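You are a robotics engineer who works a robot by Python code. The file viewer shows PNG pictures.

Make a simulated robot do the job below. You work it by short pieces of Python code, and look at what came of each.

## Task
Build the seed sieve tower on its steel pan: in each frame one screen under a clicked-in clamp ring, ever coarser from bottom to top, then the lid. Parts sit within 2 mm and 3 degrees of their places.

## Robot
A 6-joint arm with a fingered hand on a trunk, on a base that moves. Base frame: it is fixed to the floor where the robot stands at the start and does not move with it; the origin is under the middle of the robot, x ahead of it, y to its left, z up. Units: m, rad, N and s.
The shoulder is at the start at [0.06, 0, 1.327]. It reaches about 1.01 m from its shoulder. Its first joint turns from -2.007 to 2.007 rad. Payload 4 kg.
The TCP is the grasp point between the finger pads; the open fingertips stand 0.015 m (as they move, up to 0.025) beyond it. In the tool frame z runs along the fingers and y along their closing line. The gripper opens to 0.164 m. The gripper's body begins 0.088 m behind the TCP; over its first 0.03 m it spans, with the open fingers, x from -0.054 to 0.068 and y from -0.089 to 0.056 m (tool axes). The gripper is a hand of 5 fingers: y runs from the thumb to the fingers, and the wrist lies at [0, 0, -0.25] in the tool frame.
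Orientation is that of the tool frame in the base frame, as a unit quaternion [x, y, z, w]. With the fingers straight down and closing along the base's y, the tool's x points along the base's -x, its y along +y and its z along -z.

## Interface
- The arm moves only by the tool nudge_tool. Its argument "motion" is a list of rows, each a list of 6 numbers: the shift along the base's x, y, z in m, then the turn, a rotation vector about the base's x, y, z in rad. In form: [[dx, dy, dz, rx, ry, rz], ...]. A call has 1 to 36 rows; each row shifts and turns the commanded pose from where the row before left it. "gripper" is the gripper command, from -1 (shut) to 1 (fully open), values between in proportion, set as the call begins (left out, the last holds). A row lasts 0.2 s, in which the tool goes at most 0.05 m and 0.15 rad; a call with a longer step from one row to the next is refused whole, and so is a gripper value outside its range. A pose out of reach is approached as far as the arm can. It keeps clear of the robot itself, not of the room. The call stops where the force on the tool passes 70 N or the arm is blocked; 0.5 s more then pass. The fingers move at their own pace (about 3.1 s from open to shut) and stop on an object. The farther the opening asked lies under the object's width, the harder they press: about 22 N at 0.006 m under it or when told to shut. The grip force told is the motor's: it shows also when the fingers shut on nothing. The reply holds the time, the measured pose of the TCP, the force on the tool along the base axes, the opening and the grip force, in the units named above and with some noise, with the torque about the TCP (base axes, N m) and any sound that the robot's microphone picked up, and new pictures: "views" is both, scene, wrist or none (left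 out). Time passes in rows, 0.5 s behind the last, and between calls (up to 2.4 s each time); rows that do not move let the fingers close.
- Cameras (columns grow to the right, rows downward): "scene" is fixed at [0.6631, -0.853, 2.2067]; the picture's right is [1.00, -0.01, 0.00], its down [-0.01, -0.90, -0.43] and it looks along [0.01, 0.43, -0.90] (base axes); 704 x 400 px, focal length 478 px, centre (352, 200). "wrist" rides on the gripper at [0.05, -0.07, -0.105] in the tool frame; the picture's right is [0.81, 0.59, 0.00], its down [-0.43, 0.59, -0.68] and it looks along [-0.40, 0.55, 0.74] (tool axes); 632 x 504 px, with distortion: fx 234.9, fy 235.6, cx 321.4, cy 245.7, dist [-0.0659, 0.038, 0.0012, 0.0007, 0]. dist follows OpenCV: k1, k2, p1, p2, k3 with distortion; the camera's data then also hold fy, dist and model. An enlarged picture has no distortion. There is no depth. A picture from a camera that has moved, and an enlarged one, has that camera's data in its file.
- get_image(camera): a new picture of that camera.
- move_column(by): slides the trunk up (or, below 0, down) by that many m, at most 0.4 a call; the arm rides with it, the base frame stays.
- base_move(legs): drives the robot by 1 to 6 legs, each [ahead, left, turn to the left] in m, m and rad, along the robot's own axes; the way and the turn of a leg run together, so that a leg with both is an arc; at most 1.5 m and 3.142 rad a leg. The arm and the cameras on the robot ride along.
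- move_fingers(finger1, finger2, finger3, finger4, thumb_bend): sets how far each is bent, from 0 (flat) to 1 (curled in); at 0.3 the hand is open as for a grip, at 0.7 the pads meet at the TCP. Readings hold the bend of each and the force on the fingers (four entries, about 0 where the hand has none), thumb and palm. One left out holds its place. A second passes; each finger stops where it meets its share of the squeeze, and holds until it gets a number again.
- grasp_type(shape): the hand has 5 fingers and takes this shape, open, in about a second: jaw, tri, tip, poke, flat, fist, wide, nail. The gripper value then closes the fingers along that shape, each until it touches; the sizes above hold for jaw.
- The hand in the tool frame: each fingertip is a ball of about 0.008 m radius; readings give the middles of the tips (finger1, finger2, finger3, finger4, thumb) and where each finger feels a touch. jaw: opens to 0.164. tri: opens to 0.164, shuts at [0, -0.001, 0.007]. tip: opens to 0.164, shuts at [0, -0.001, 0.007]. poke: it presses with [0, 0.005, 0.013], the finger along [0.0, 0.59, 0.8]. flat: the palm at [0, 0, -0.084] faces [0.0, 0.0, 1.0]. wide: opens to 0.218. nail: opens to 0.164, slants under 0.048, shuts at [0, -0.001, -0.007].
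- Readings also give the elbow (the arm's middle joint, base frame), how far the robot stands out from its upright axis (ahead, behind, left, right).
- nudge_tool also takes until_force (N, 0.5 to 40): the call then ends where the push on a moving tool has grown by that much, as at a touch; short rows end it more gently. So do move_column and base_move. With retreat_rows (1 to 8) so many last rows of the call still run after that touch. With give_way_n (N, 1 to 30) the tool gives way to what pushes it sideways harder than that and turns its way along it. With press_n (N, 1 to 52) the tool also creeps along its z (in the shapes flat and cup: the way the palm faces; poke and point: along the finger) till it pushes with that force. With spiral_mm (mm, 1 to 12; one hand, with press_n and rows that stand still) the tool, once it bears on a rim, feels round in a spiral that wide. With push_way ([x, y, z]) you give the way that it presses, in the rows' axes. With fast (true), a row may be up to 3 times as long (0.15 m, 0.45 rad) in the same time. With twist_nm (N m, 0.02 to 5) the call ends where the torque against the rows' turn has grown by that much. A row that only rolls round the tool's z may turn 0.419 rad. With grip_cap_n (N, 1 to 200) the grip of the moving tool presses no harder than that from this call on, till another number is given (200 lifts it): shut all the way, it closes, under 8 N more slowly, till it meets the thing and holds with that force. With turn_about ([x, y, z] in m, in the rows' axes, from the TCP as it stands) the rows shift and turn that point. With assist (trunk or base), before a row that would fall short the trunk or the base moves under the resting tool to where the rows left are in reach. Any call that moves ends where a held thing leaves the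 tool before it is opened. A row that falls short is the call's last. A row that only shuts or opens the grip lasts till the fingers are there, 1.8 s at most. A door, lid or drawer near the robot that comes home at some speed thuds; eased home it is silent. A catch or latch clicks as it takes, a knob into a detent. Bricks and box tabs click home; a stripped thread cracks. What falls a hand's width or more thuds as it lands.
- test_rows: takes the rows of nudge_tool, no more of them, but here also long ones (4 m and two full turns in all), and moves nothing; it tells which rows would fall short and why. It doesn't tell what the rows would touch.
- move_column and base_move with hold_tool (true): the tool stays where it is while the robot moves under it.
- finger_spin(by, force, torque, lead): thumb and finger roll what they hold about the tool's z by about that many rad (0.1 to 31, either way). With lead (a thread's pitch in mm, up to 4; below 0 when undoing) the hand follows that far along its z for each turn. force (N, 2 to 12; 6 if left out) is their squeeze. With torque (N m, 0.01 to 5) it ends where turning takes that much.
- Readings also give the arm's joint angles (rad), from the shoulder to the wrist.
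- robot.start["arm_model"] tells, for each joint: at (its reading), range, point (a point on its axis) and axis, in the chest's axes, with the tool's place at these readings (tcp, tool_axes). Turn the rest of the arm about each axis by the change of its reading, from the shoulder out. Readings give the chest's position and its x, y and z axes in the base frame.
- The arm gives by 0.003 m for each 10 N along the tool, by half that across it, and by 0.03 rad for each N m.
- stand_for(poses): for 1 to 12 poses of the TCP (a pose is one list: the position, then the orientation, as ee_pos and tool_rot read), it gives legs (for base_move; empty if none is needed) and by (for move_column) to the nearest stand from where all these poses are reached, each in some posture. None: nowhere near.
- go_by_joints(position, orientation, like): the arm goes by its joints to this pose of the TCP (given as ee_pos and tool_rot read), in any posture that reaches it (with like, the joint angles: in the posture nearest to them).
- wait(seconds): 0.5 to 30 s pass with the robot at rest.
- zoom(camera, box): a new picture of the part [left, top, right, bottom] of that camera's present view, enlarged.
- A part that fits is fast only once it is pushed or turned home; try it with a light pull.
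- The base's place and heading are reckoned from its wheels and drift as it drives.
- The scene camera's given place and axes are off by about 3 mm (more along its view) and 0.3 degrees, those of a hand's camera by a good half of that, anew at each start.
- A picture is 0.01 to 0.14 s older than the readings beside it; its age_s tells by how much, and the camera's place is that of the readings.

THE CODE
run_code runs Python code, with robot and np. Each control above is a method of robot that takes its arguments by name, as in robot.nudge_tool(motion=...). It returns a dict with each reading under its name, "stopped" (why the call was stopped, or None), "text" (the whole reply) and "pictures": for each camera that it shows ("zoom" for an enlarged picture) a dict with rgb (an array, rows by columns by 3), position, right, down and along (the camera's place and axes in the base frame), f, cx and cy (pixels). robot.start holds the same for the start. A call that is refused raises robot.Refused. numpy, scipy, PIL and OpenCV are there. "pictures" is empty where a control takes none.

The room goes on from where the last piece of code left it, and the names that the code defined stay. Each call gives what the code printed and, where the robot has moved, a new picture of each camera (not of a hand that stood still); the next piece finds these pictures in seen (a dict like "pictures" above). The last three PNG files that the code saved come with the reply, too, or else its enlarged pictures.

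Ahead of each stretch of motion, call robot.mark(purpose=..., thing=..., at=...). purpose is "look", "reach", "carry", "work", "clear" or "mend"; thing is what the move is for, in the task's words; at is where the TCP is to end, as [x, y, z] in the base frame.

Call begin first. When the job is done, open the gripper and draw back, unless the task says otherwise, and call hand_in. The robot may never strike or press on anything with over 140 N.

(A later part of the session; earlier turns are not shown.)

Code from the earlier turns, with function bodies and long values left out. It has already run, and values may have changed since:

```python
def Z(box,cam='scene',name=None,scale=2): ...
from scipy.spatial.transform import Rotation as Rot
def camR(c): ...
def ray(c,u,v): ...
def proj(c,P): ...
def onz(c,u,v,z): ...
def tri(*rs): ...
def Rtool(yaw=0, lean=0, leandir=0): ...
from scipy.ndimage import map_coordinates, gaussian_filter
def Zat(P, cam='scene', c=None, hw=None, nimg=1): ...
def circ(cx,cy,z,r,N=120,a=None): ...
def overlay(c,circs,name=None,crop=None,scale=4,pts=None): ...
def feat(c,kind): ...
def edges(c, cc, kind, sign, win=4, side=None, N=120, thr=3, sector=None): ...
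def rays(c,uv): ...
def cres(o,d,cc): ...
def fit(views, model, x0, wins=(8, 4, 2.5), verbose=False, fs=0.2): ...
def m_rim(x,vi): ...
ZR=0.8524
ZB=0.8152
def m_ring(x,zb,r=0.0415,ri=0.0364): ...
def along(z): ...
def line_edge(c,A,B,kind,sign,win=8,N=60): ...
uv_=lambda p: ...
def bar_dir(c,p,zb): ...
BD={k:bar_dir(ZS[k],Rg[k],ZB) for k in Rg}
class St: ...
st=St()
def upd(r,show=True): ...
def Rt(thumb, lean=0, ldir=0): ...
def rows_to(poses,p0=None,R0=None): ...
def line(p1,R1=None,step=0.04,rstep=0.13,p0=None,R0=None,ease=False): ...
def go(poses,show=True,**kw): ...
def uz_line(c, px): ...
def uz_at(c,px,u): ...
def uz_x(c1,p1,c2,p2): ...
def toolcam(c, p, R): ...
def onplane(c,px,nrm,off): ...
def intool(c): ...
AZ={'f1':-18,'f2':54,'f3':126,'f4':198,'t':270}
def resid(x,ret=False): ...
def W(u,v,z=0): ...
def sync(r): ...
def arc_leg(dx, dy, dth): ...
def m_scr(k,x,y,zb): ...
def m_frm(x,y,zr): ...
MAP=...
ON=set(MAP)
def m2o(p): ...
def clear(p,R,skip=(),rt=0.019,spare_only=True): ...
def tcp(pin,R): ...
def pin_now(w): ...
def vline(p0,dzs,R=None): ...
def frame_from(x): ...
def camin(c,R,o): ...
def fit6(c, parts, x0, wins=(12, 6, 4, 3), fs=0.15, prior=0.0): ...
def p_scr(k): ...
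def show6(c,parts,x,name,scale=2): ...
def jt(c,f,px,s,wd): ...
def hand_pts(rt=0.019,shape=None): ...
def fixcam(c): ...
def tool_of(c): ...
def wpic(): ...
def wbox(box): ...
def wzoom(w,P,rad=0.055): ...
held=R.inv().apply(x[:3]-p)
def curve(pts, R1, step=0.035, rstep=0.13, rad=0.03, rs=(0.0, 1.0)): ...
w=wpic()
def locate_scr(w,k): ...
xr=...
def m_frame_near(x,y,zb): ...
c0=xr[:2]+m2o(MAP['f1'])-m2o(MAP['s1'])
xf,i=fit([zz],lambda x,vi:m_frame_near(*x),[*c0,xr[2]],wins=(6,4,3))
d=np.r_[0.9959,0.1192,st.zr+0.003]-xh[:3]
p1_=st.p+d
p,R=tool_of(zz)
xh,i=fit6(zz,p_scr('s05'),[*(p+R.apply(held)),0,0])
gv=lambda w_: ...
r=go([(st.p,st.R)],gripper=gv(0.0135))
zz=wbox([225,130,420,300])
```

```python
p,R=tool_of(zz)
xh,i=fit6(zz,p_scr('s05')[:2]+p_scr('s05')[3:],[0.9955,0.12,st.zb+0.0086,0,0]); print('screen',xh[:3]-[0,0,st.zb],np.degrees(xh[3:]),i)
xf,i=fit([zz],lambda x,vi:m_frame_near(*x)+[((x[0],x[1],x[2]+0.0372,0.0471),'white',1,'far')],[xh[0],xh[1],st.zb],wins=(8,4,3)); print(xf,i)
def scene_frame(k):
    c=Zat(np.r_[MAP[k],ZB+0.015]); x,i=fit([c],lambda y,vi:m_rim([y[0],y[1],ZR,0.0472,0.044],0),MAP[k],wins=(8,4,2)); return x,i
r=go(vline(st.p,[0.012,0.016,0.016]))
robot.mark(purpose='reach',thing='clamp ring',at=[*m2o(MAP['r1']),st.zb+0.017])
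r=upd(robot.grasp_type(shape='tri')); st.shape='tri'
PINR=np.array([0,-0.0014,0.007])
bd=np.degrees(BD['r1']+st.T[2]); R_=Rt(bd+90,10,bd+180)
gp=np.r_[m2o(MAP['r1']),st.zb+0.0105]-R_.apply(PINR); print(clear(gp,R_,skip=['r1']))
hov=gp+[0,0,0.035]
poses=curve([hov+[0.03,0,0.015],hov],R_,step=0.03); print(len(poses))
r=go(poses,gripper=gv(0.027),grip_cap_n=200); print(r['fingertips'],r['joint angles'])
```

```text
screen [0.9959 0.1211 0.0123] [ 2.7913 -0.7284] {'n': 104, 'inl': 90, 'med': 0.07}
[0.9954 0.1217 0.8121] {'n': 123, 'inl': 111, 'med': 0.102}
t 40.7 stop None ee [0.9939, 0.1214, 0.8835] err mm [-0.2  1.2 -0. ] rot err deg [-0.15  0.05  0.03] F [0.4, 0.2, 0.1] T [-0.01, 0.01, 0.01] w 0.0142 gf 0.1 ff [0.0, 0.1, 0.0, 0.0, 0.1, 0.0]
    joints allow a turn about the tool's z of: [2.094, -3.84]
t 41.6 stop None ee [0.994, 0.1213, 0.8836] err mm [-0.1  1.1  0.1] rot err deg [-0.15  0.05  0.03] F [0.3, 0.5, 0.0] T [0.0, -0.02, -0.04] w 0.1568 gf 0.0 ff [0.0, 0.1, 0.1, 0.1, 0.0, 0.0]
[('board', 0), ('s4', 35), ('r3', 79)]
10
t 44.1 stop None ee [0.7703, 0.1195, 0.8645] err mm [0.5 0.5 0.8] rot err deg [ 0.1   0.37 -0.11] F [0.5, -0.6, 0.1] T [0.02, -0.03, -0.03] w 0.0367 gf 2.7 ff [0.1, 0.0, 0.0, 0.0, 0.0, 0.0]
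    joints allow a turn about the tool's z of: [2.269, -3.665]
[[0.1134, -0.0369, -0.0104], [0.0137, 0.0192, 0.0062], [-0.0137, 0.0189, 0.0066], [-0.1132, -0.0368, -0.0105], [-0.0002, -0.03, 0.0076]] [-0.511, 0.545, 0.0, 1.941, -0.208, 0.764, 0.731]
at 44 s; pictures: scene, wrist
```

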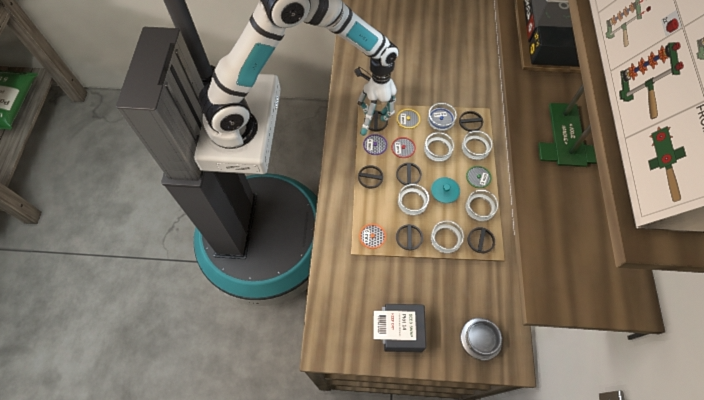

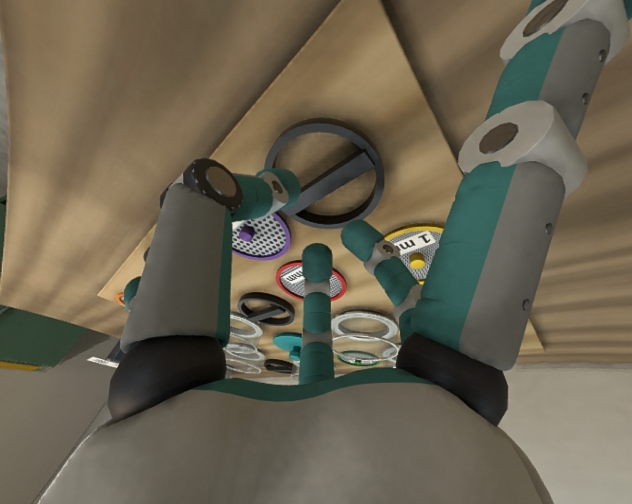

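```python
def check_screen(fk,sk,name=None):
    c=Zat(np.r_[MAP[fk],ZB+0.015]); x,i=fit([c],lambda y,vi:m_rim([y[0],y[1],ZR,0.0472,0.044],0),MAP[fk],wins=(8,4,2))
    print('frame',x,(x-MAP[fk])*1000,i); MAP[fk]=x
    y,i=fit([c],lambda y,vi:[((*x,y[0]+0.004,0.0413),sk,1,'far')],[ZB+0.0086],wins=(3,2)); print('screen bottom over board (far edge)',(y[0]-ZB)*1000,i)
    y2,i=fit([c],lambda y,vi:[((*x,y[0]+0.0096,0.006),sk,1,'far')],[ZB+0.0086],wins=(4,2)); print('screen bottom over board (knob)',(y2[0]-ZB)*1000,i)
    if name: overlay(c,[(*x,ZB+0.0126,0.0413),(*x,ZB+0.0126,0.0367),(*x,ZB+0.0182,0.006)],name,crop=(np.r_[x,ZB+0.02],105),scale=5)
check_screen('f1','s05','a.png')
def p_ring(): return [((0,0,0.010,0.0414),'dark',1,'far'),((0,0,0.010,0.0364),'dark',-1,'near'),((0,0,0,0.0414),'dark',1,'near'),((0,0,0,0.0364),'dark',-1,'far')]
def bar_fit(c,x,a0):
    # direction of the bar from its two long silhouette edges
    f=feat(c,'dark'); best=[]
    A=a0+np.radians(np.arange(-8,8.01,0.25))
    for a in A:
        d=np.array([np.cos(a),np.sin(a),0]); m=np.array([-d[1],d[0],0]); sg=np.sign((np.array(c['position'])-x[:3])@m); m=m*sg; sc_=0
        for off,z in((-0.006,0.014),(0.006,0.0065)):
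            P=np.array([x[:3]+d*s+m*off+[0,0,z] for s in np.linspace(-0.028,0.028,40)])
            qi=proj(c,P-m*np.sign(off)*0.0006)-0.5; qo=proj(c,P+m*np.sign(off)*0.0006)-0.5
            sc_+=np.clip(map_coordinates(f,[qi[:,1],qi[:,0]],order=1,mode='nearest')-map_coordinates(f,[qo[:,1],qo[:,0]],order=1,mode='nearest'),0,None).mean()
        best.append(sc_)
    best=gaussian_filter(np.array(best),2); return A[np.argmax(best)],best.max()
def bar_pts(x,a):
    d=np.array([np.cos(a),np.sin(a),0]); m=np.array([-d[1],d[0],0])
    return np.array([x[:3]+d*s+m*o+[0,0,z] for s in (-0.037,-0.02,0,0.02,0.037) for o in(-0.006,0.006) for z in(0.014,0.0065)])
w=wpic(); z=wzoom(w,[*m2o(MAP['r1']),st.zb+0.005],rad=0.05)
xg,i=fit([z],lambda x,vi:[((x[0],x[1],x[2]+m[0][2],m[0][3]),*m[1:]) for m in p_ring()],[*m2o(MAP['r1']),st.zb],wins=(20,10,5,3)); print(xg,i,m2o(MAP['r1']))
a,s_=bar_fit(z,xg,BD['r1']+st.T[2]); print(np.degrees(a),bd,s_)
overlay(z,[(xg[0],xg[1],xg[2]+m[0][2],m[0][3]) for m in p_ring()],'b.png',scale=2,pts=bar_pts(xg,a))
p,R=tool_of(z); print(p,st.p,np.degrees((R*st.R.inv()).as_rotvec()))
```

```text
frame [0.9881 0.1189] [ 0.274  -0.4227] {'n': 113, 'inl': 109, 'med': 0.044}
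screen bottom over board (far edge) 9.55449450350654 {'n': 58, 'inl': 58, 'med': 0.114}
screen bottom over board (knob) 9.487130875894145 {'n': 57, 'inl': 57, 'med': 0.04}
[0.7673 0.1214 0.8115] {'n': 161, 'inl': 128, 'med': 0.129} [0.7682 0.118 ]
84.36974642535611 81.3697464253561 41.453224731024505
[0.7712 0.1211 0.8646] [0.7698 0.119  0.8637] [ 0.0675  0.3058 -0.0074]
at 44 s; pictures: a.png, b.png
```

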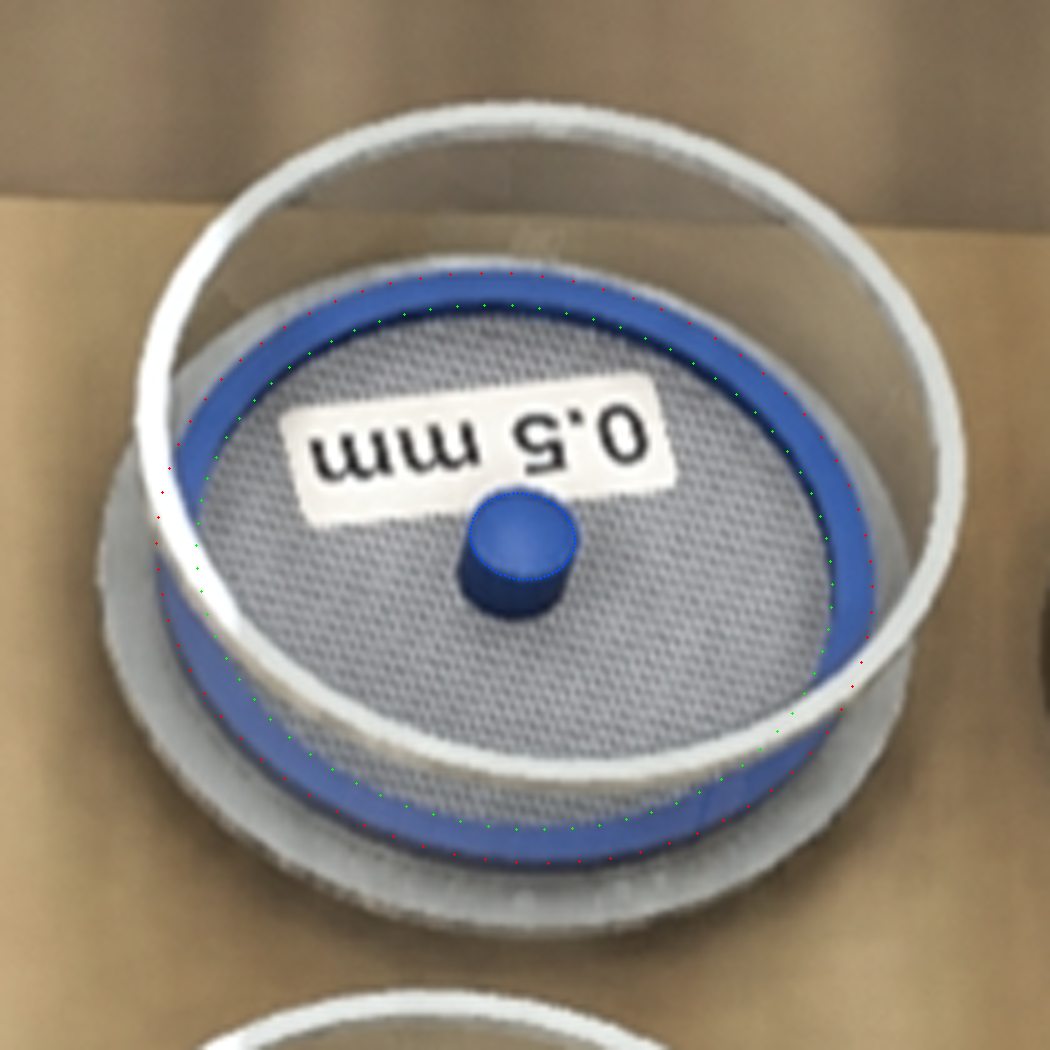

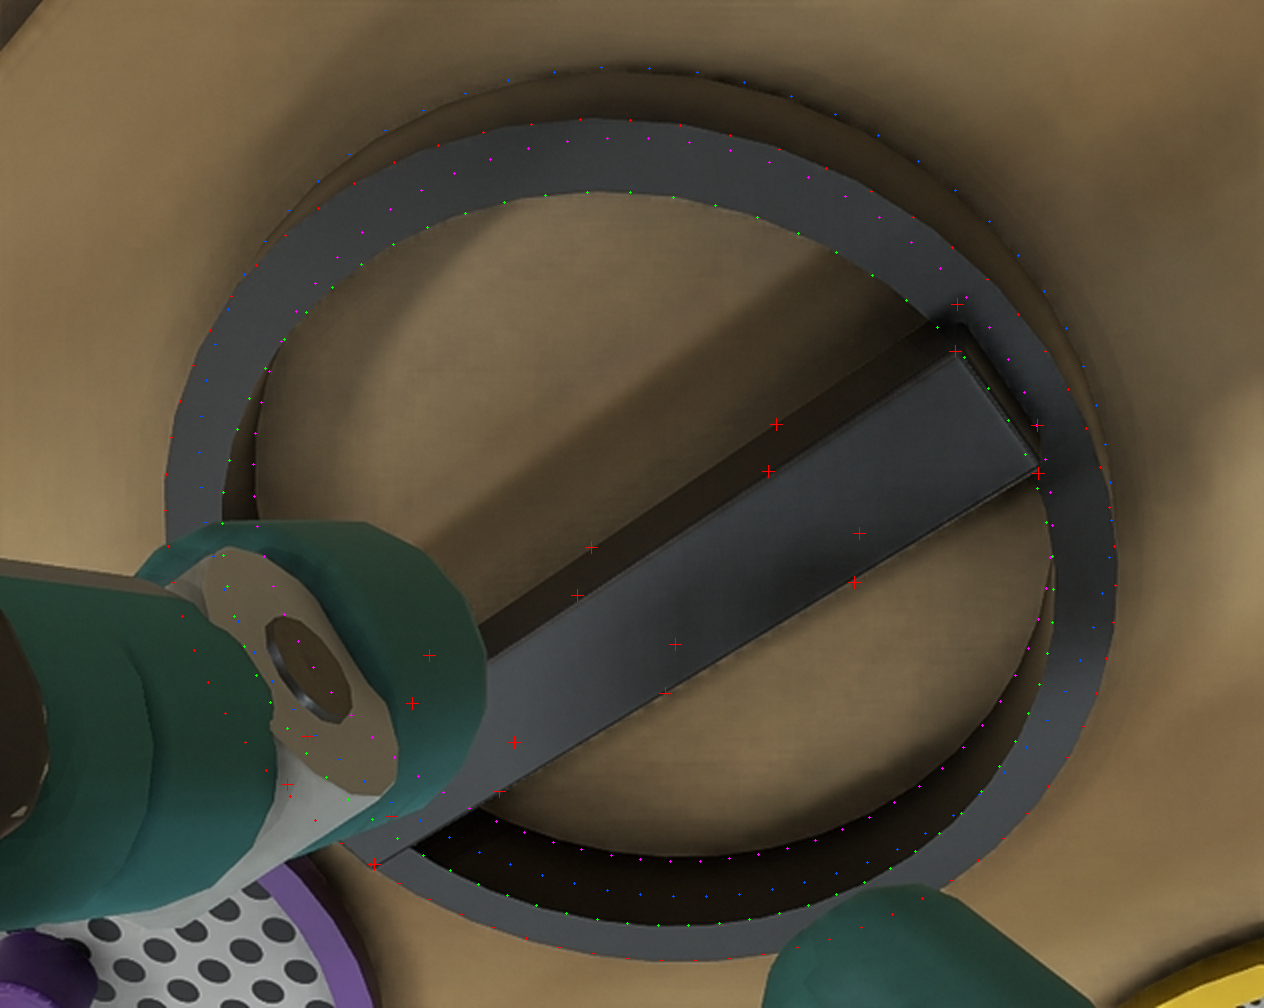

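```python
bd=np.degrees(a); R_=Rt(bd+90,10,bd+180)
Rerr=R*st.R.inv()
Rc=Rot.from_rotvec(-Rerr.as_rotvec()*[1,1,0])*R_
gp=np.r_[xg[:2],st.zb+0.0103]-R_.apply(PINR)
tp=st.p+(gp-p); print(gp-p)
robot.mark(purpose='reach',thing='clamp ring',at=list(tp))
r=go(line(tp+[0,0,0.010],Rc,step=0.009)+vline(tp+[0,0,0.010],[-0.005,-0.003,-0.002],Rc),until_force=3); print(r['fingertips'])
zz=wbox([235,130,420,280]); p,R=tool_of(zz)
x,i=fit([zz],lambda x,vi:[((x[0],x[1],x[2]+m[0][2],m[0][3]),*m[1:]) for m in p_ring()],xg,wins=(20,10,5,3)); print(i,'ring vs pin',(x-(p+R.apply(PINR)))*1000)
overlay(zz,[],'a.png',scale=2);
```

```text
[-0.0024  0.0014 -0.0361]
t 46.3 stop None ee [0.7677, 0.1201, 0.8276] err mm [ 0.3 -0.2 -0. ] rot err deg [-0.01  0.31  0.02] F [0.2, 0.2, -0.3] T [0.0, 0.02, 0.0] w 0.0273 gf 0.0 ff [0.0, 0.2, 0.0, 0.1, 0.0, 0.0]
    joints allow a turn about the tool's z of: [2.269, -3.665]
[[0.1105, -0.0353, -0.0083], [0.0134, 0.0165, 0.0061], [-0.0125, 0.0167, 0.0062], [-0.1132, -0.0368, -0.0105], [0.0004, -0.0207, 0.0069]]
{'n': 91, 'inl': 82, 'med': 0.106} ring vs pin [ 0.6118  0.4059 -9.9554]
at 46 s; pictures: scene, wrist, a.png
```

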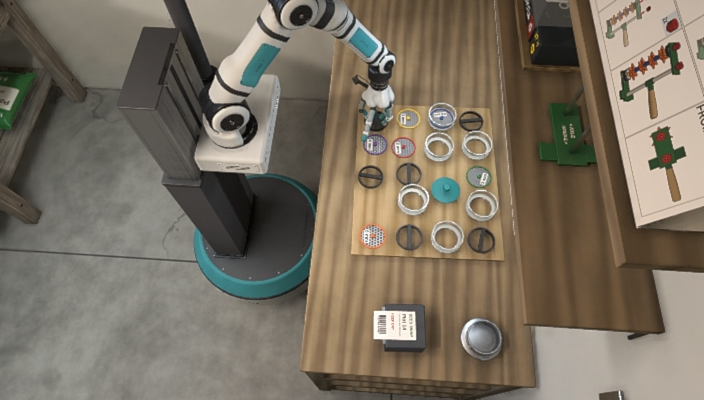

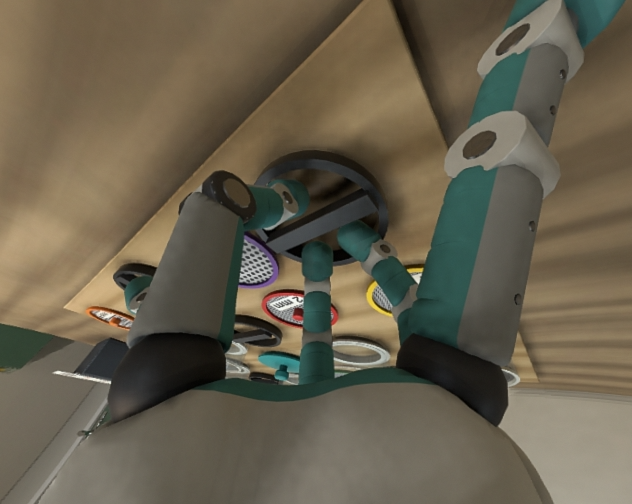

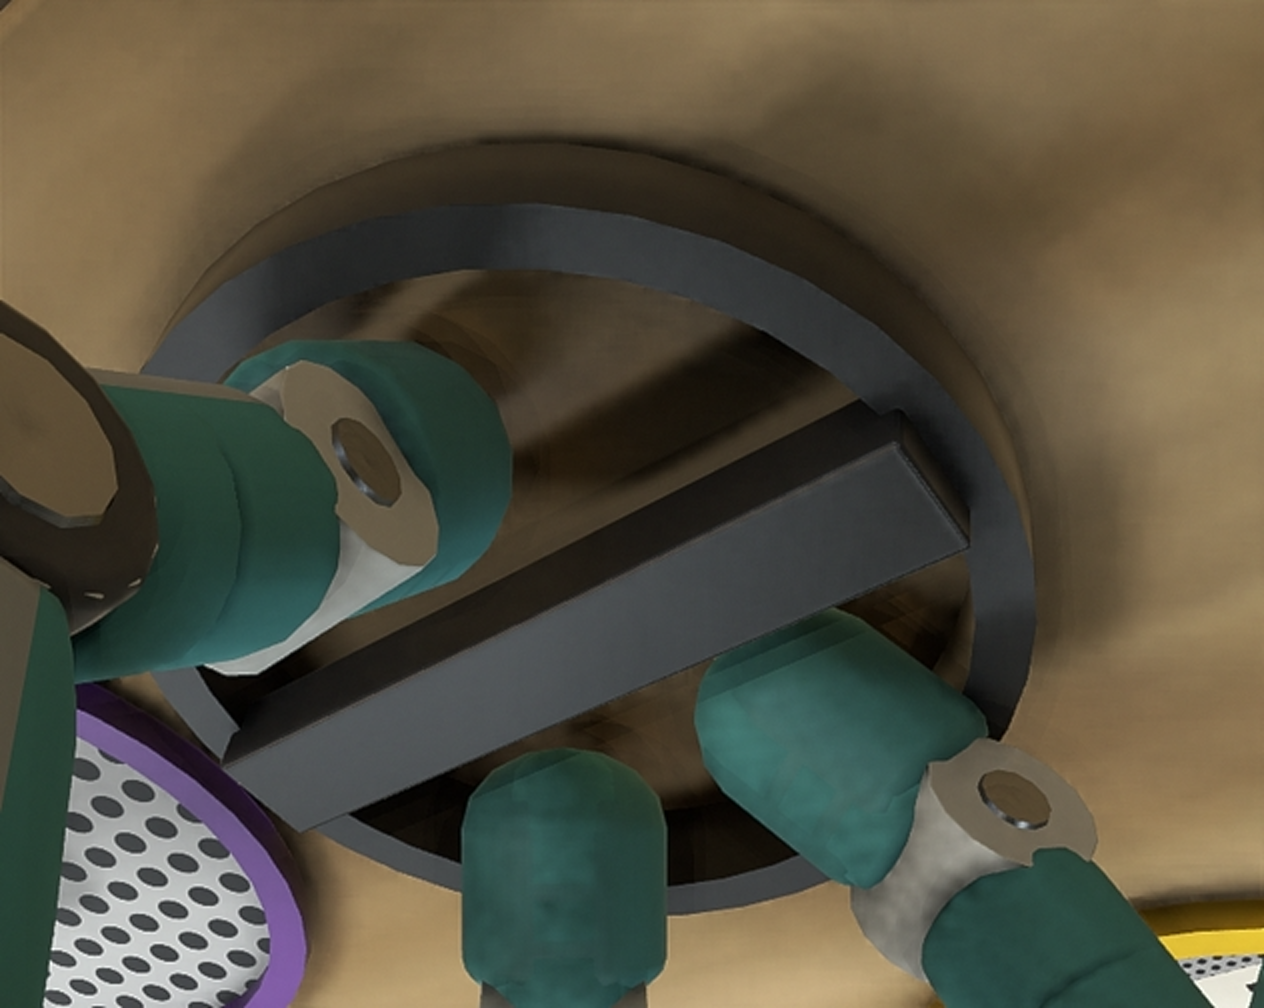

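```python
r=go([(st.p,st.R)]*2,gripper=-1,grip_cap_n=16); print(r['fingertips'])
zz=wbox([235,130,420,280]); p,R=tool_of(zz)
x,i=fit6(zz,p_ring(),[*(p+R.apply(PINR)-[0,0,0.010]),0,0]); print(i,'ring vs pin',(x[:3]-(p+R.apply(PINR)))*1000,np.degrees(x[3:]))
show6(zz,p_ring(),x,'a.png');
```

```text
t 48.2 stop None ee [0.7676, 0.12, 0.8277] err mm [ 0.2 -0.3  0.1] rot err deg [-0.01  0.31  0.02] F [0.1, 0.8, 0.2] T [-0.05, 0.03, 0.01] w 0.0116 gf 15.9 ff [0.0, 8.1, 8.2, 0.1, 14.4, 0.0]
    mean force: [-0.14, 0.08, 0.14] | touch: [-, [0.0059, 0.0062, 0.0057], [-0.0059, 0.0058, 0.0061], -, [-0.0003, -0.0062, 0.0056]] | joints allow a turn about the tool's z of: [2.269, -3.665]
[[0.0959, -0.0314, 0.0039], [0.0071, 0.0114, 0.006], [-0.007, 0.0108, 0.006], [-0.0971, -0.0323, 0.0012], [0.0007, -0.0117, 0.0058]]
{'n': 145, 'inl': 106, 'med': 0.13} ring vs pin [ 1.5479  0.4652 -9.2615] [-0.3225  0.2733]
at 48 s; pictures: scene, wrist, a.png
```

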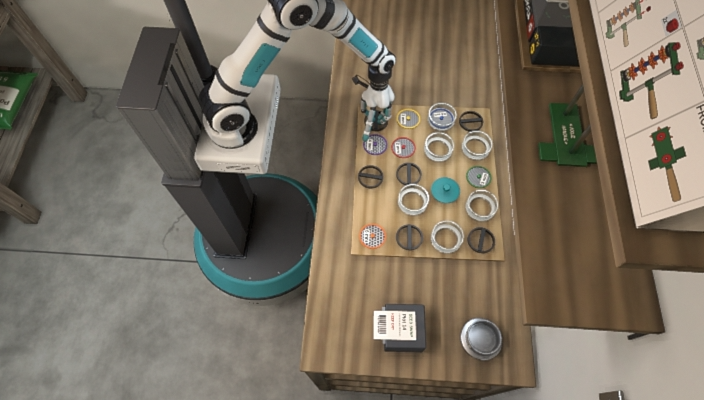

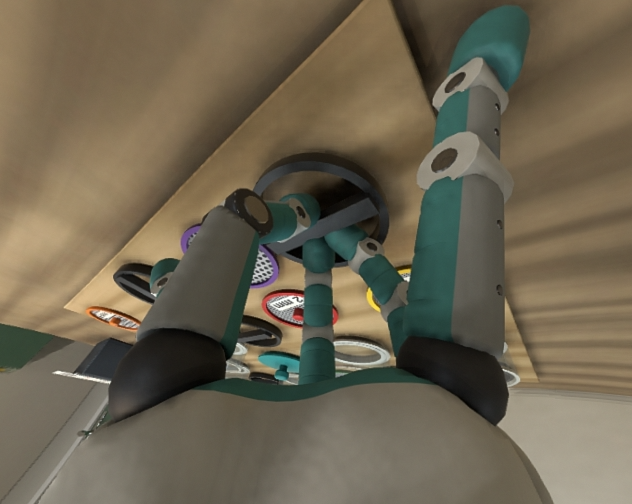

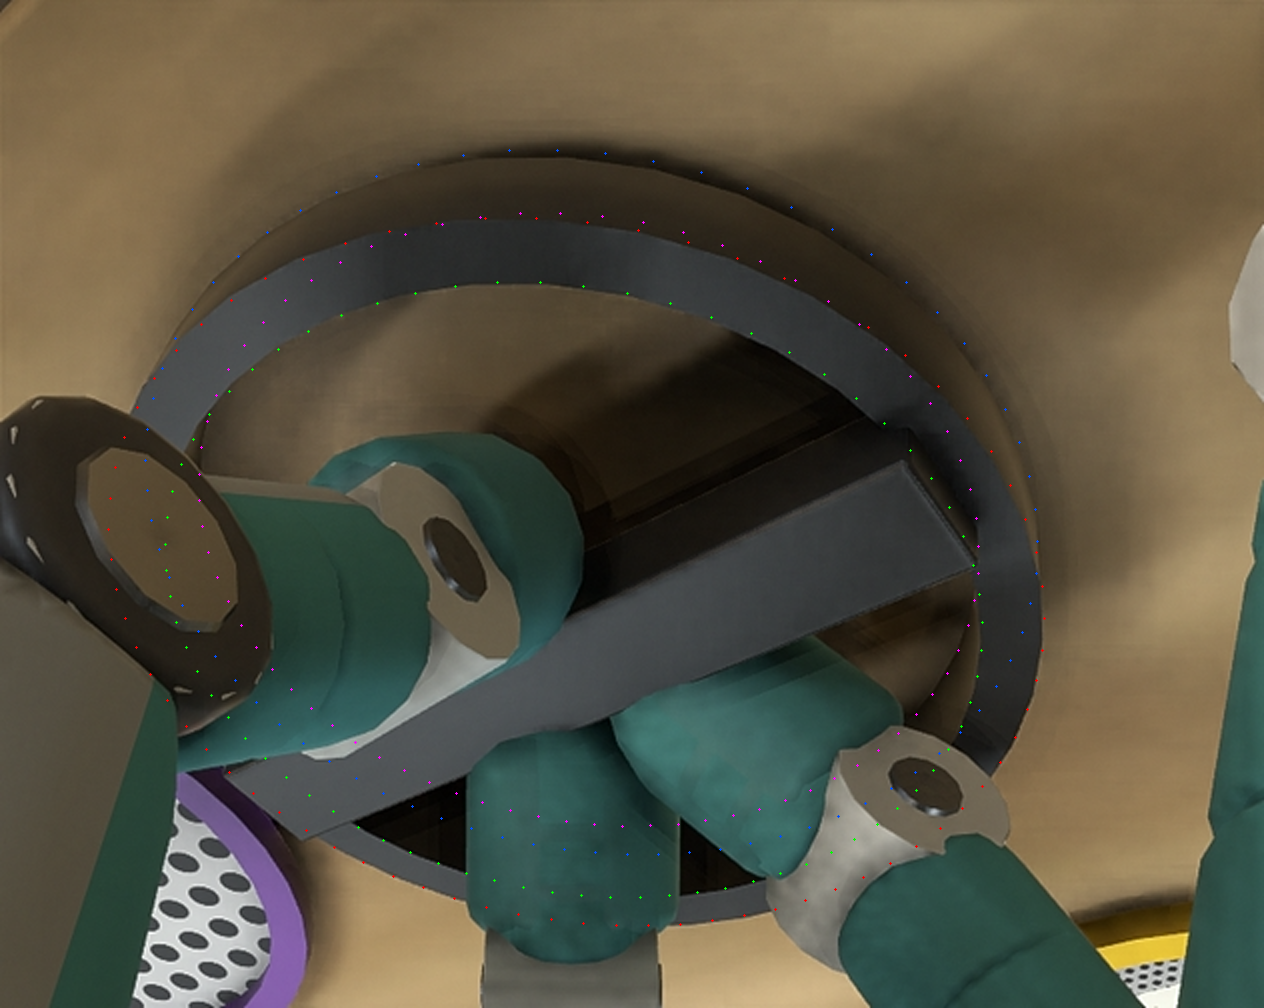

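```python
st.spare='hold'
def hand_pts(rt=0.019,shape=None):
    shape=shape or st.shape; pts=[]
    sp=[(0.118,-0.011),(0.103,-0.03),(0.083,-0.055),(0.048,-0.088)] if st.spare=='park' else [(0.101,0.004),(0.091,-0.018),(0.074,-0.047),(0.048,-0.088)]
    for f,a in AZ.items():
        e=np.array([np.cos(np.radians(a)),np.sin(np.radians(a)),0])
        if f in('f1','f4'): ch=sp
        elif shape=='nail': ch=[(rt,-0.008),(rt+0.021,-0.015),(0.059,-0.041),(0.046,-0.088)]
        else: ch=[(rt,0.007),(rt+0.014,-0.012),(0.053,-0.039),(0.046,-0.088)]
        for (r0,z0),(r1,z1) in zip(ch[:-1],ch[1:]):
            for s in np.linspace(0,1,6)[:-1]: pts.append((f,e*(r0+(r1-r0)*s)+[0,0,z0+(z1-z0)*s]))
    return pts
ON.discard('r1')
def ring_hold(z,x0=None):
    p,R=tool_of(z)
    x0=x0 if x0 is not None else [*(p+R.apply(st.held)),*(R*st.heldR).as_euler('xyz')[:2]*0]
    x,i=fit6(z,st.parts,x0); return x,i,p,R
# ring origin (its bottom centre) in the tool frame
st.held=R.inv().apply(np.array([x[0],x[1],st.zb+0.0002])-p); print(st.held)
Rg0=st.R
for th in range(195,240,4):
    R_=Rot.from_euler('z',th-(bd+90),degrees=True)*Rg0
    print(th,clear(np.r_[m2o(MAP['f1']),st.zb+0.013]-R_.apply(st.held),R_))
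```

```text
[0.0025 0.0001 0.0172]
195 [('f2', -3), ('board', 1), ('f1', 33)]
199 [('f2', -3), ('board', 1), ('f1', 33)]
203 [('f2', -3), ('board', 1), ('s1', 33)]
207 [('f2', -3), ('board', 1), ('s1', 26)]
211 [('f2', -2), ('board', 1), ('s1', 19)]
215 [('board', 1), ('f2', 3), ('s1', 12)]
219 [('board', 1), ('s1', 6), ('f2', 10)]
223 [('s1', 0), ('board', 1), ('f3', 15)]
227 [('s1', -3), ('board', 1), ('f3', 10)]
231 [('s1', -3), ('board', 1), ('f3', 7)]
235 [('s1', -3), ('board', 1), ('f3', 5)]
239 [('s1', -3), ('board', 1), ('f3', 4)]
at 48 s; pictures: none, as the robot has not moved
```

```python
st.parts=p_ring()
R_=Rot.from_euler('z',218-(bd+90),degrees=True)*Rg0
c_=m2o(MAP['f1']); hov=np.r_[c_,st.zr+0.012]-R_.apply(st.held)
robot.mark(purpose='carry',thing='clamp ring',at=list(hov-[0,0,0.036]))
poses=curve([st.p+[0,0,0.06],hov+[-0.02,0,0.016],hov],R_,step=0.03,rad=0.03,rs=(0.12,0.95))
print(len(poses),[clear(p_,Rr)[0] for p_,Rr in poses])
r=go(poses); print(r['fingertips'],r['joint angles'])
w=wpic(); zz=wbox([225,100,425,280]); p,R=tool_of(zz)
x,i=fit6(zz,p_ring(),[*(p+R.apply(st.held)),0,0]); print(i,x[:3],R.inv().apply(x[:3]-p),np.degrees(x[3:]))
xf,i=fit([zz],lambda x,vi:m_frame_near(x[0],x[1],st.zb),c_,wins=(14,8,4,3)); print(xf,i)
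im=overlay(zz,[m[0] for m in m_frame_near(*xf,st.zb)],'a.png',scale=2); show6(zz,p_ring(),x,'b.png');
```

```text
12 [('board', 0), ('board', 19), ('board', 39), ('board', 48), ('board', 49), ('board', 50), ('board', 51), ('f2', 48), ('f2', 48), ('f2', 47), ('f2', 41), ('s1', 36)]
t 51.1 stop None ee [0.9952, 0.1199, 0.878] err mm [-0.5  0.8  0.2] rot err deg [-0.27 -0.02 -0.04] F [-0.1, 0.2, 0.0] T [0.02, -0.04, 0.01] w 0.0116 gf 15.8 ff [0.0, 8.6, 9.1, 0.0, 16.1, 0.1]
    touch: [-, [0.0058, 0.0053, 0.0064], [-0.0071, 0.0061, 0.0069], -, [0.0001, -0.0072, 0.0061]] | joints allow a turn about the tool's z of: [3.142, -2.618]
[[0.0948, -0.0313, 0.0032], [0.0071, 0.0114, 0.006], [-0.007, 0.0108, 0.006], [-0.0943, -0.0314, 0.0035], [-0.0002, -0.0121, 0.0058]] [-0.382, 0.927, 0.0, 1.204, -0.202, 0.951, -0.257]
{'n': 168, 'inl': 104, 'med': 0.141} [0.9974 0.1183 0.8615] [ 0.002  -0.0003  0.0158] [ 0.3305 -1.0275]
[0.9962 0.1209] {'n': 110, 'inl': 91, 'med': 0.134}
at 51 s; pictures: scene, wrist, a.png, b.png
```

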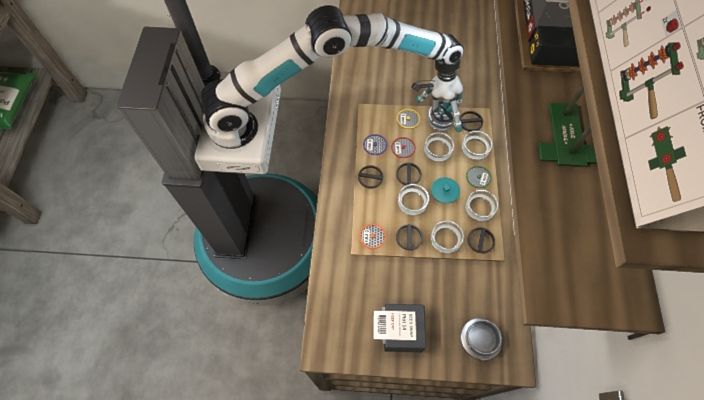

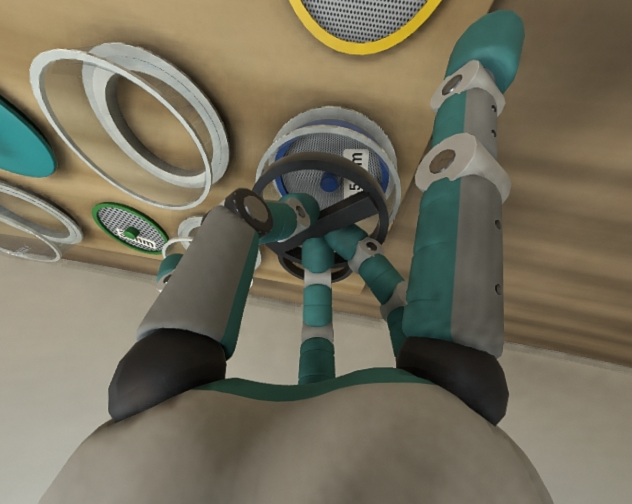

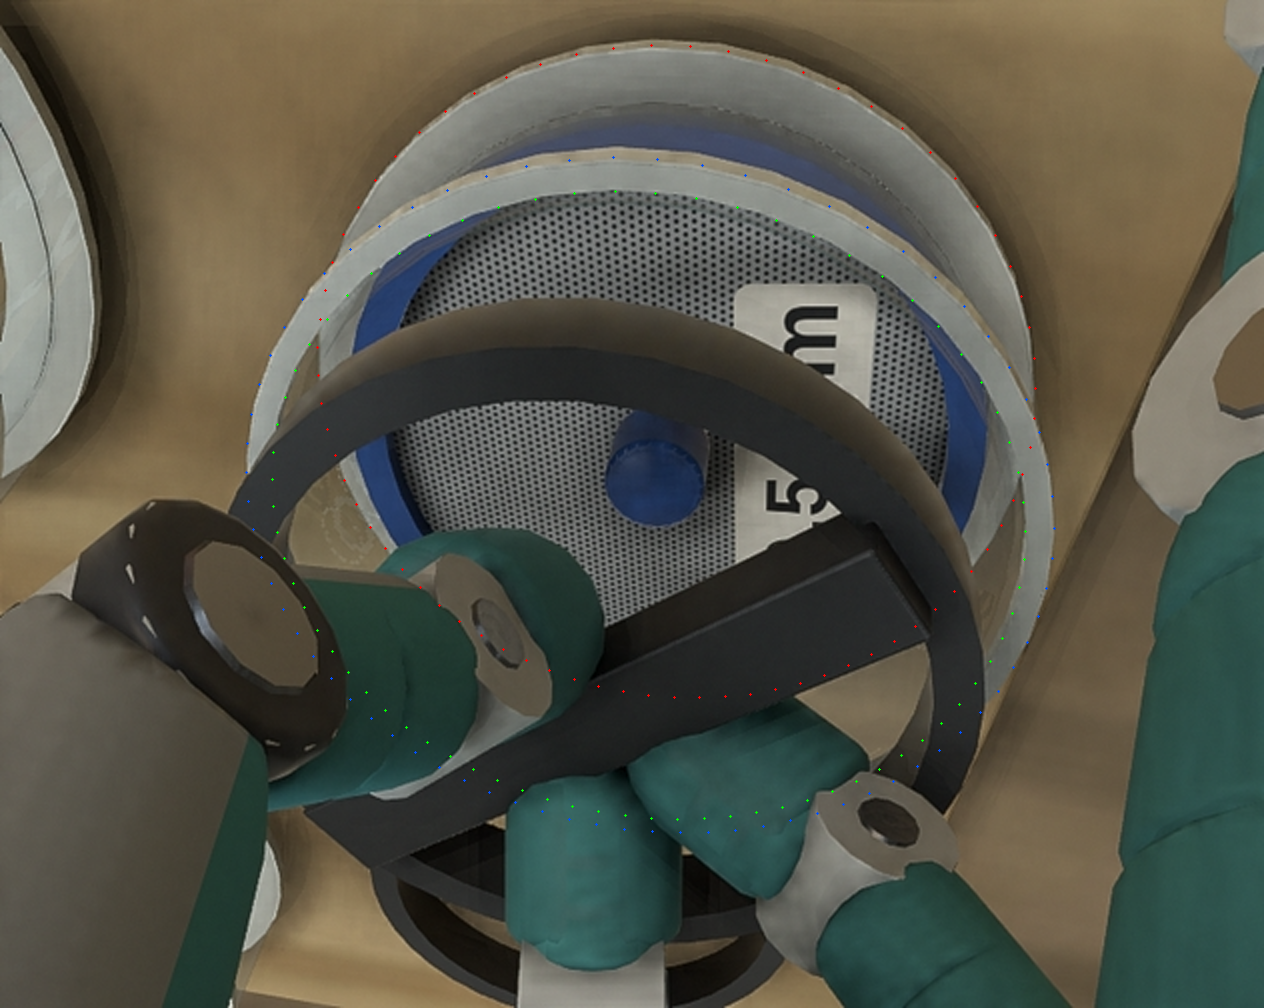

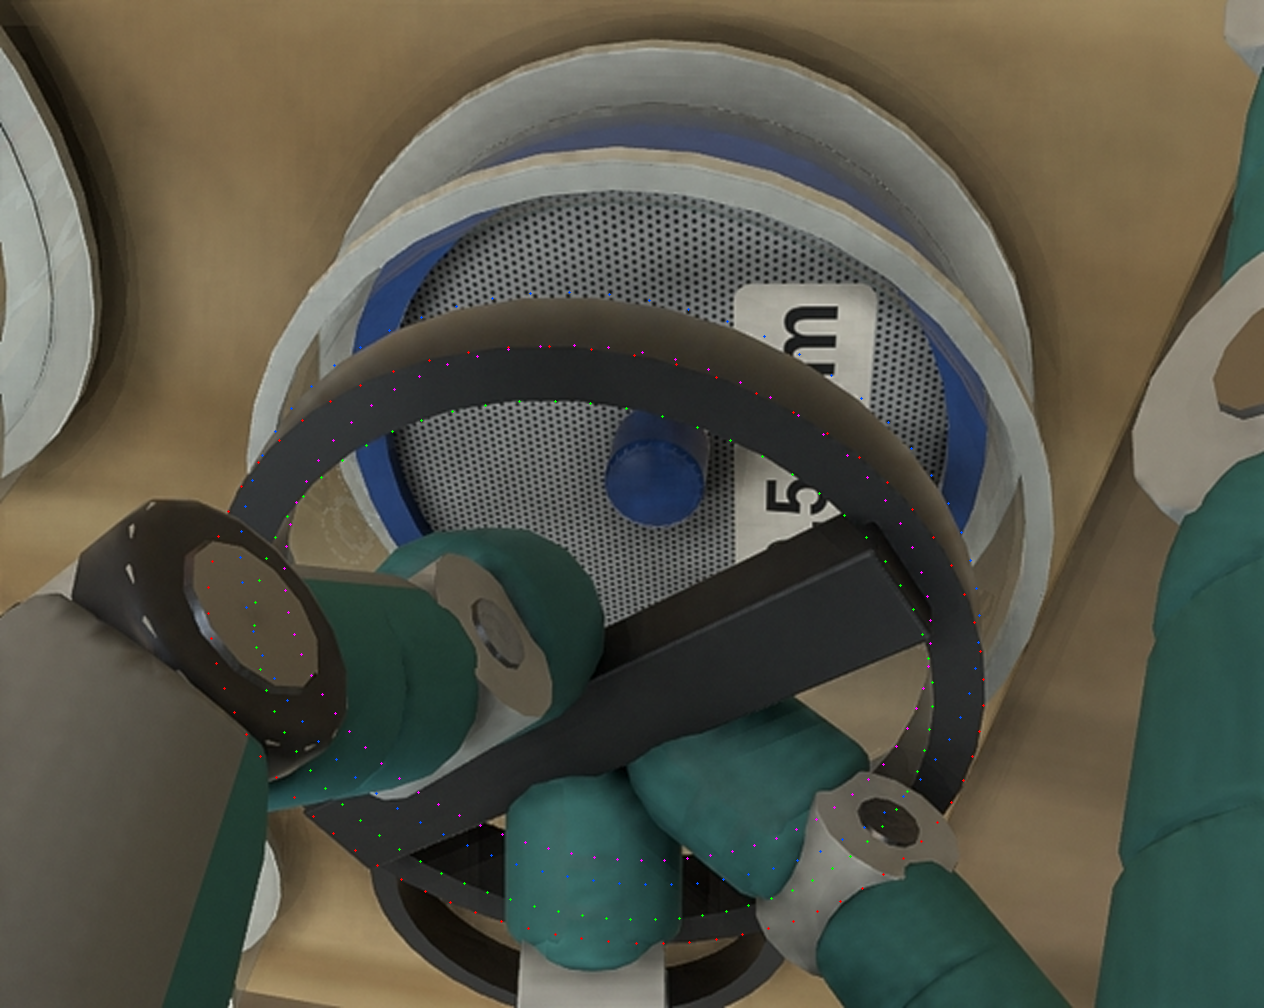

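```python
def p_ring(): return [((0,0,0.010,0.0414),'dark',1,'far'),((0,0,0.010,0.0364),'dark',-1,'near'),((0,0,0.010,0.0414),'grey',1,'near'),((0,0,0,0.0364),'dark',-1,'far')]
x,i=fit6(zz,p_ring(),[*(p+R.apply(st.held)),0,0],wins=(8,5,3,3)); print(i,x[:3],R.inv().apply(x[:3]-p),np.degrees(x[3:]))
x2,i=fit6(zz,p_ring(),[*(p+R.apply(st.held)),0,0],wins=(8,5,3,3),prior=1e4); print(i,x2[:3],R.inv().apply(x2[:3]-p),np.degrees(x2[3:]))
print('pred',p+R.apply(st.held))
def m_frame(x,y,zb): return m_frame_near(x,y,zb)+[((x,y,zb+0.0372,0.0471),'white',1,'far')]
xf,i=fit([zz],lambda x,vi:m_frame(*x),[*xf,st.zb],wins=(6,4,3)); print(xf,i)
xk,i=fit([zz],lambda x,vi:[((x[0],x[1],xf[2]+0.0088+0.0096,0.006),'s05',1,'far'),((x[0],x[1],xf[2]+0.0088+0.004,0.0367),'s05',-1,'near')],xf[:2],wins=(6,4,3)); print('screen',xk,i)
z2_=wzoom(w,[*m2o(MAP['f2']),st.zb+0.02],rad=0.065)
x3,i=fit([z2_],lambda x,vi:m_frame(*x),[*m2o(MAP['f2']),st.zb],wins=(12,6,4,3)); print('f2',x3,i,x3[:2]+m2o(MAP['f1'])-m2o(MAP['f2']))
```

```text
{'n': 181, 'inl': 145, 'med': 0.069} [0.9974 0.1183 0.8615] [ 0.0019 -0.0003  0.0158] [ 0.2974 -1.0193]
{'n': 179, 'inl': 132, 'med': 0.097} [0.9967 0.1183 0.8619] [ 0.0023 -0.0008  0.0154] [ 0. -0.]
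pred [0.9976 0.1188 0.8601]
[0.9963 0.1208 0.8111] {'n': 131, 'inl': 108, 'med': 0.123}
screen [0.9973 0.1205] {'n': 75, 'inl': 61, 'med': 0.072}
f2 [ 0.973  -0.0009  0.8116] {'n': 200, 'inl': 197, 'med': 0.061} [0.996 0.121]
at 51 s; pictures: 222_zoom.png
```

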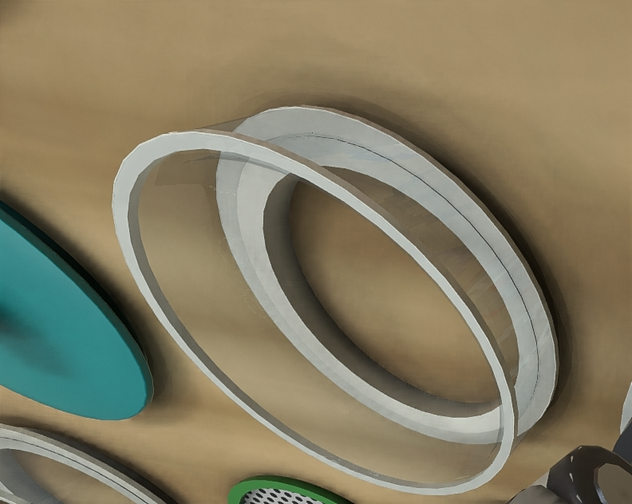

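```python
ringp=np.array([0.9975,0.1185,0.8611]); heldv=ringp-p
dR=Rot.from_rotvec(np.radians([-0.15,0.7,0]))
d=np.r_[0.9962,0.1209,st.zr+0.003]-ringp
p1_=st.p+d+(heldv-dR.apply(heldv)); R1_=dR*st.R
robot.mark(purpose='carry',thing='clamp ring',at=list(p1_-[0,0,0.027]))
r=go(line(p1_,R1_,step=0.005)+vline(p1_,[-0.002]*3+[-0.004]*3+[-0.0015]*8,R1_),until_force=5); print(r['fingertips'])
zz=wbox([225,120,425,300]); p,R=tool_of(zz)
x,i=fit6(zz,p_ring(),[*(p+R.apply(st.held)),0,0],wins=(8,5,3,3)); print(i,x[:3]-[0,0,st.zb],R.inv().apply(x[:3]-p),np.degrees(x[3:]))
xf,i=fit([zz],lambda x,vi:m_frame(*x),xf,wins=(10,6,4,3)); print(xf,i)
show6(zz,p_ring(),x,'a.png');
```

```text
t 55.0 stop stopped in row 16: the force on the tool changed by as much as was asked; the commanded pose now lies on the row's line, as far along as the tool got ee [0.9934, 0.1228, 0.8419] err mm [-1.2  1.3  3.7] rot err deg [-0.18 -0.3   0.09] F [-0.2, 1.0, 2.1] T [-0.01, 0.04, -0.01] w 0.0117 gf 15.8 ff [0.0, 9.0, 10.0, 0.0, 17.9, 0.0]
    touch: [-, [0.007, 0.0046, 0.0042], [-0.007, 0.0051, 0.0061], -, [-0.0003, -0.0074, 0.0056]] | joints allow a turn about the tool's z of: [3.142, -2.618] | heard: snap | stopped in row 16: the force on the tool changed by as much as was asked; the commanded pose now lies on the row's line, as far along as the tool got
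[[0.0948, -0.0313, 0.0032], [0.0067, 0.0098, 0.0051], [-0.0076, 0.0097, 0.0062], [-0.0943, -0.0314, 0.0035], [-0.0002, -0.0121, 0.0058]]
{'n': 132, 'inl': 89, 'med': 0.111} [0.9956 0.1229 0.0132] [0.0015 0.0009 0.0172] [-1.0756 -0.7599]
[0.994  0.1223 0.8109] {'n': 138, 'inl': 132, 'med': 0.078}
at 55 s; pictures: scene, wrist, a.png
```

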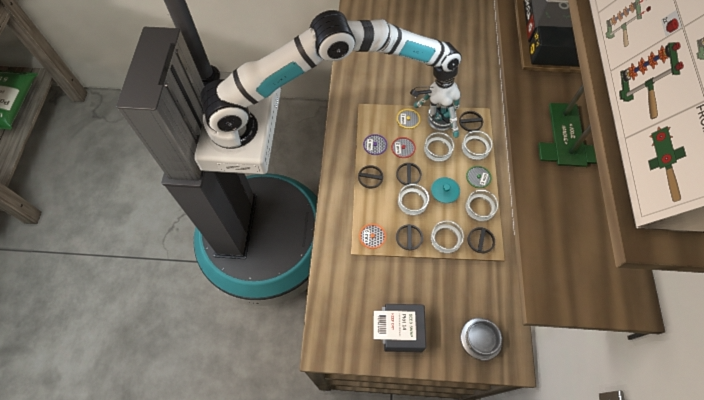

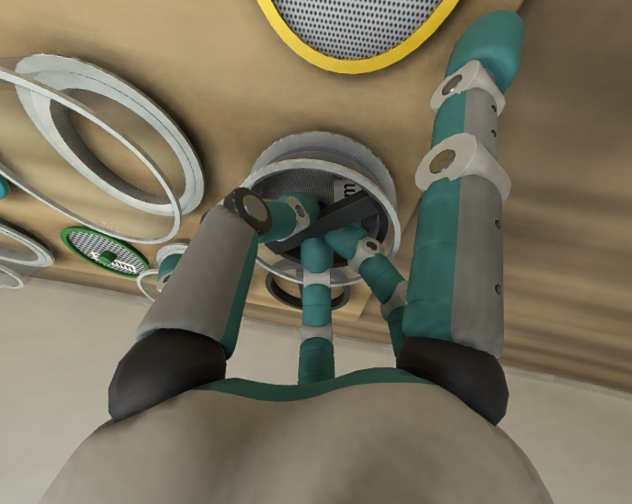

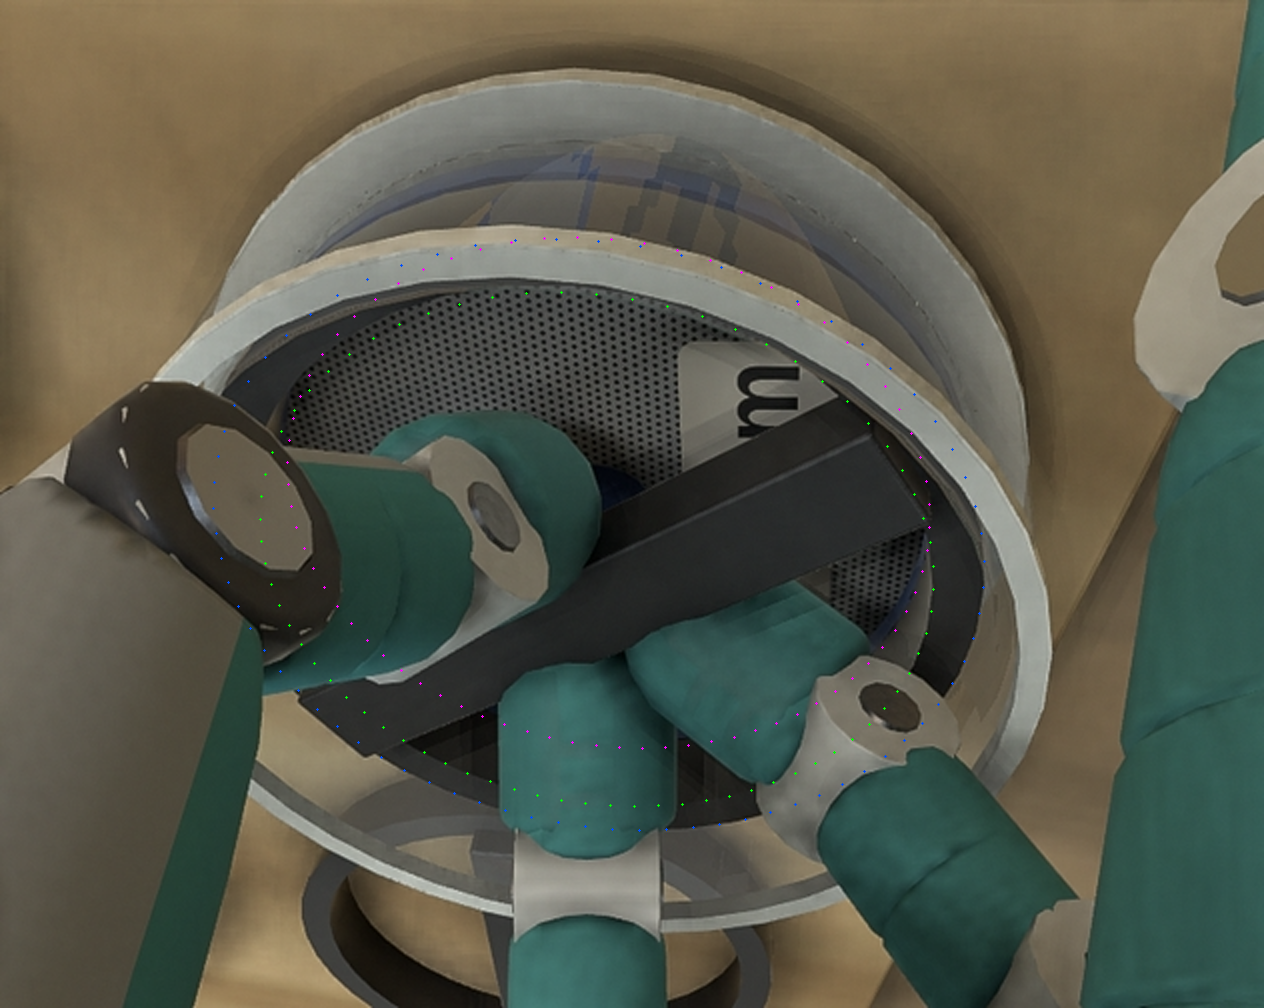

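```python
st.p=np.array(r['ee_pos'])-np.array([-0.0012,0.0013,0.0005])
robot.mark(purpose='work',thing='clamp ring',at=list(st.p-[0,0,0.003]))
r=go(vline(st.p,[-0.001]*6),until_force=9); print(r['fingertips'])
st.p=np.array(r['ee_pos'])-np.array([-0.0012,0.0013,0.0005])
robot.mark(purpose='carry',thing='frame with 0.5 mm screen',at=list(st.p+[0,0,0.06]))
r=go(vline(st.p,[0.003,0.005,0.008,0.012,0.014,0.012,0.006])+vline(st.p+[0,0,0.06],[0,0])); print(r['fingertips'],r.get('mean force'))
zz=wbox([225,120,425,300]); p,R=tool_of(zz)
def p_frame(): return [((0,0,0.0083,0.0472),'white',1,'near'),((0,0,0.0372,0.0441),'white',-1,'near'),((0,0,0.0372,0.0471),'grey',1,'near'),((0,0,0.0372,0.0471),'white',1,'far')]
x,i=fit6(zz,p_frame(),[*(p+R.apply(st.held)-[0,0,0.013]),0,0],wins=(12,8,5,3)); print(i,x[:3],R.inv().apply(x[:3]-p),np.degrees(x[3:]))
show6(zz,p_frame(),x,'a.png');
```

```text
t 56.9 stop stopped in row 6: the force on the tool changed by as much as was asked; the commanded pose now lies on the row's line, as far along as the tool got ee [0.9935, 0.1228, 0.8419] err mm [-1.1  1.3  6.5] rot err deg [-0.23 -0.16 -0.08] F [-1.1, 0.6, 3.2] T [-0.02, 0.02, -0.02] w 0.0116 gf 16.2 ff [0.0, 9.4, 9.5, 0.0, 18.3, 0.1]
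    touch: [-, [0.0071, 0.0052, 0.0058], [-0.0066, 0.0045, 0.006], -, [0.0006, -0.0084, 0.0058]] | joints allow a turn about the tool's z of: [3.142, -2.618] | stopped in row 6: the force on the tool changed by as much as was asked; the commanded pose now lies on the row's line, as far along as the tool got
[[0.0948, -0.0313, 0.0032], [0.0067, 0.0098, 0.0051], [-0.0076, 0.0097, 0.0062], [-0.0943, -0.0314, 0.0035], [-0.0002, -0.0121, 0.0058]]
t 58.7 stop None ee [0.9931, 0.1227, 0.9012] err mm [-1.6  1.2 -0.2] rot err deg [-0.18 -0.31 -0.07] F [-0.3, -0.2, -1.0] T [0.02, 0.01, -0.02] w 0.011 gf 16.2 ff [0.0, 9.1, 8.9, 0.1, 17.1, 0.1]
    mean force: [0.14, -0.03, -0.47] | touch: [-, [0.0066, 0.0035, 0.006], [-0.0075, 0.0039, 0.0063], -, [-0.0006, -0.008, 0.0063]] | joints allow a turn about the tool's z of: [3.142, -2.618]
[[0.0948, -0.0313, 0.0032], [0.0082, 0.0107, 0.006], [-0.008, 0.0104, 0.0062], [-0.0943, -0.0314, 0.0035], [0.0005, -0.0128, 0.0068]] [0.14, -0.03, -0.47]
{'n': 214, 'inl': 179, 'med': 0.096} [0.9946 0.1219 0.8703] [ 0.0044 -0.0007  0.0307] [ 0.3489 -0.8984]
at 59 s; pictures: scene, wrist, a.png
```

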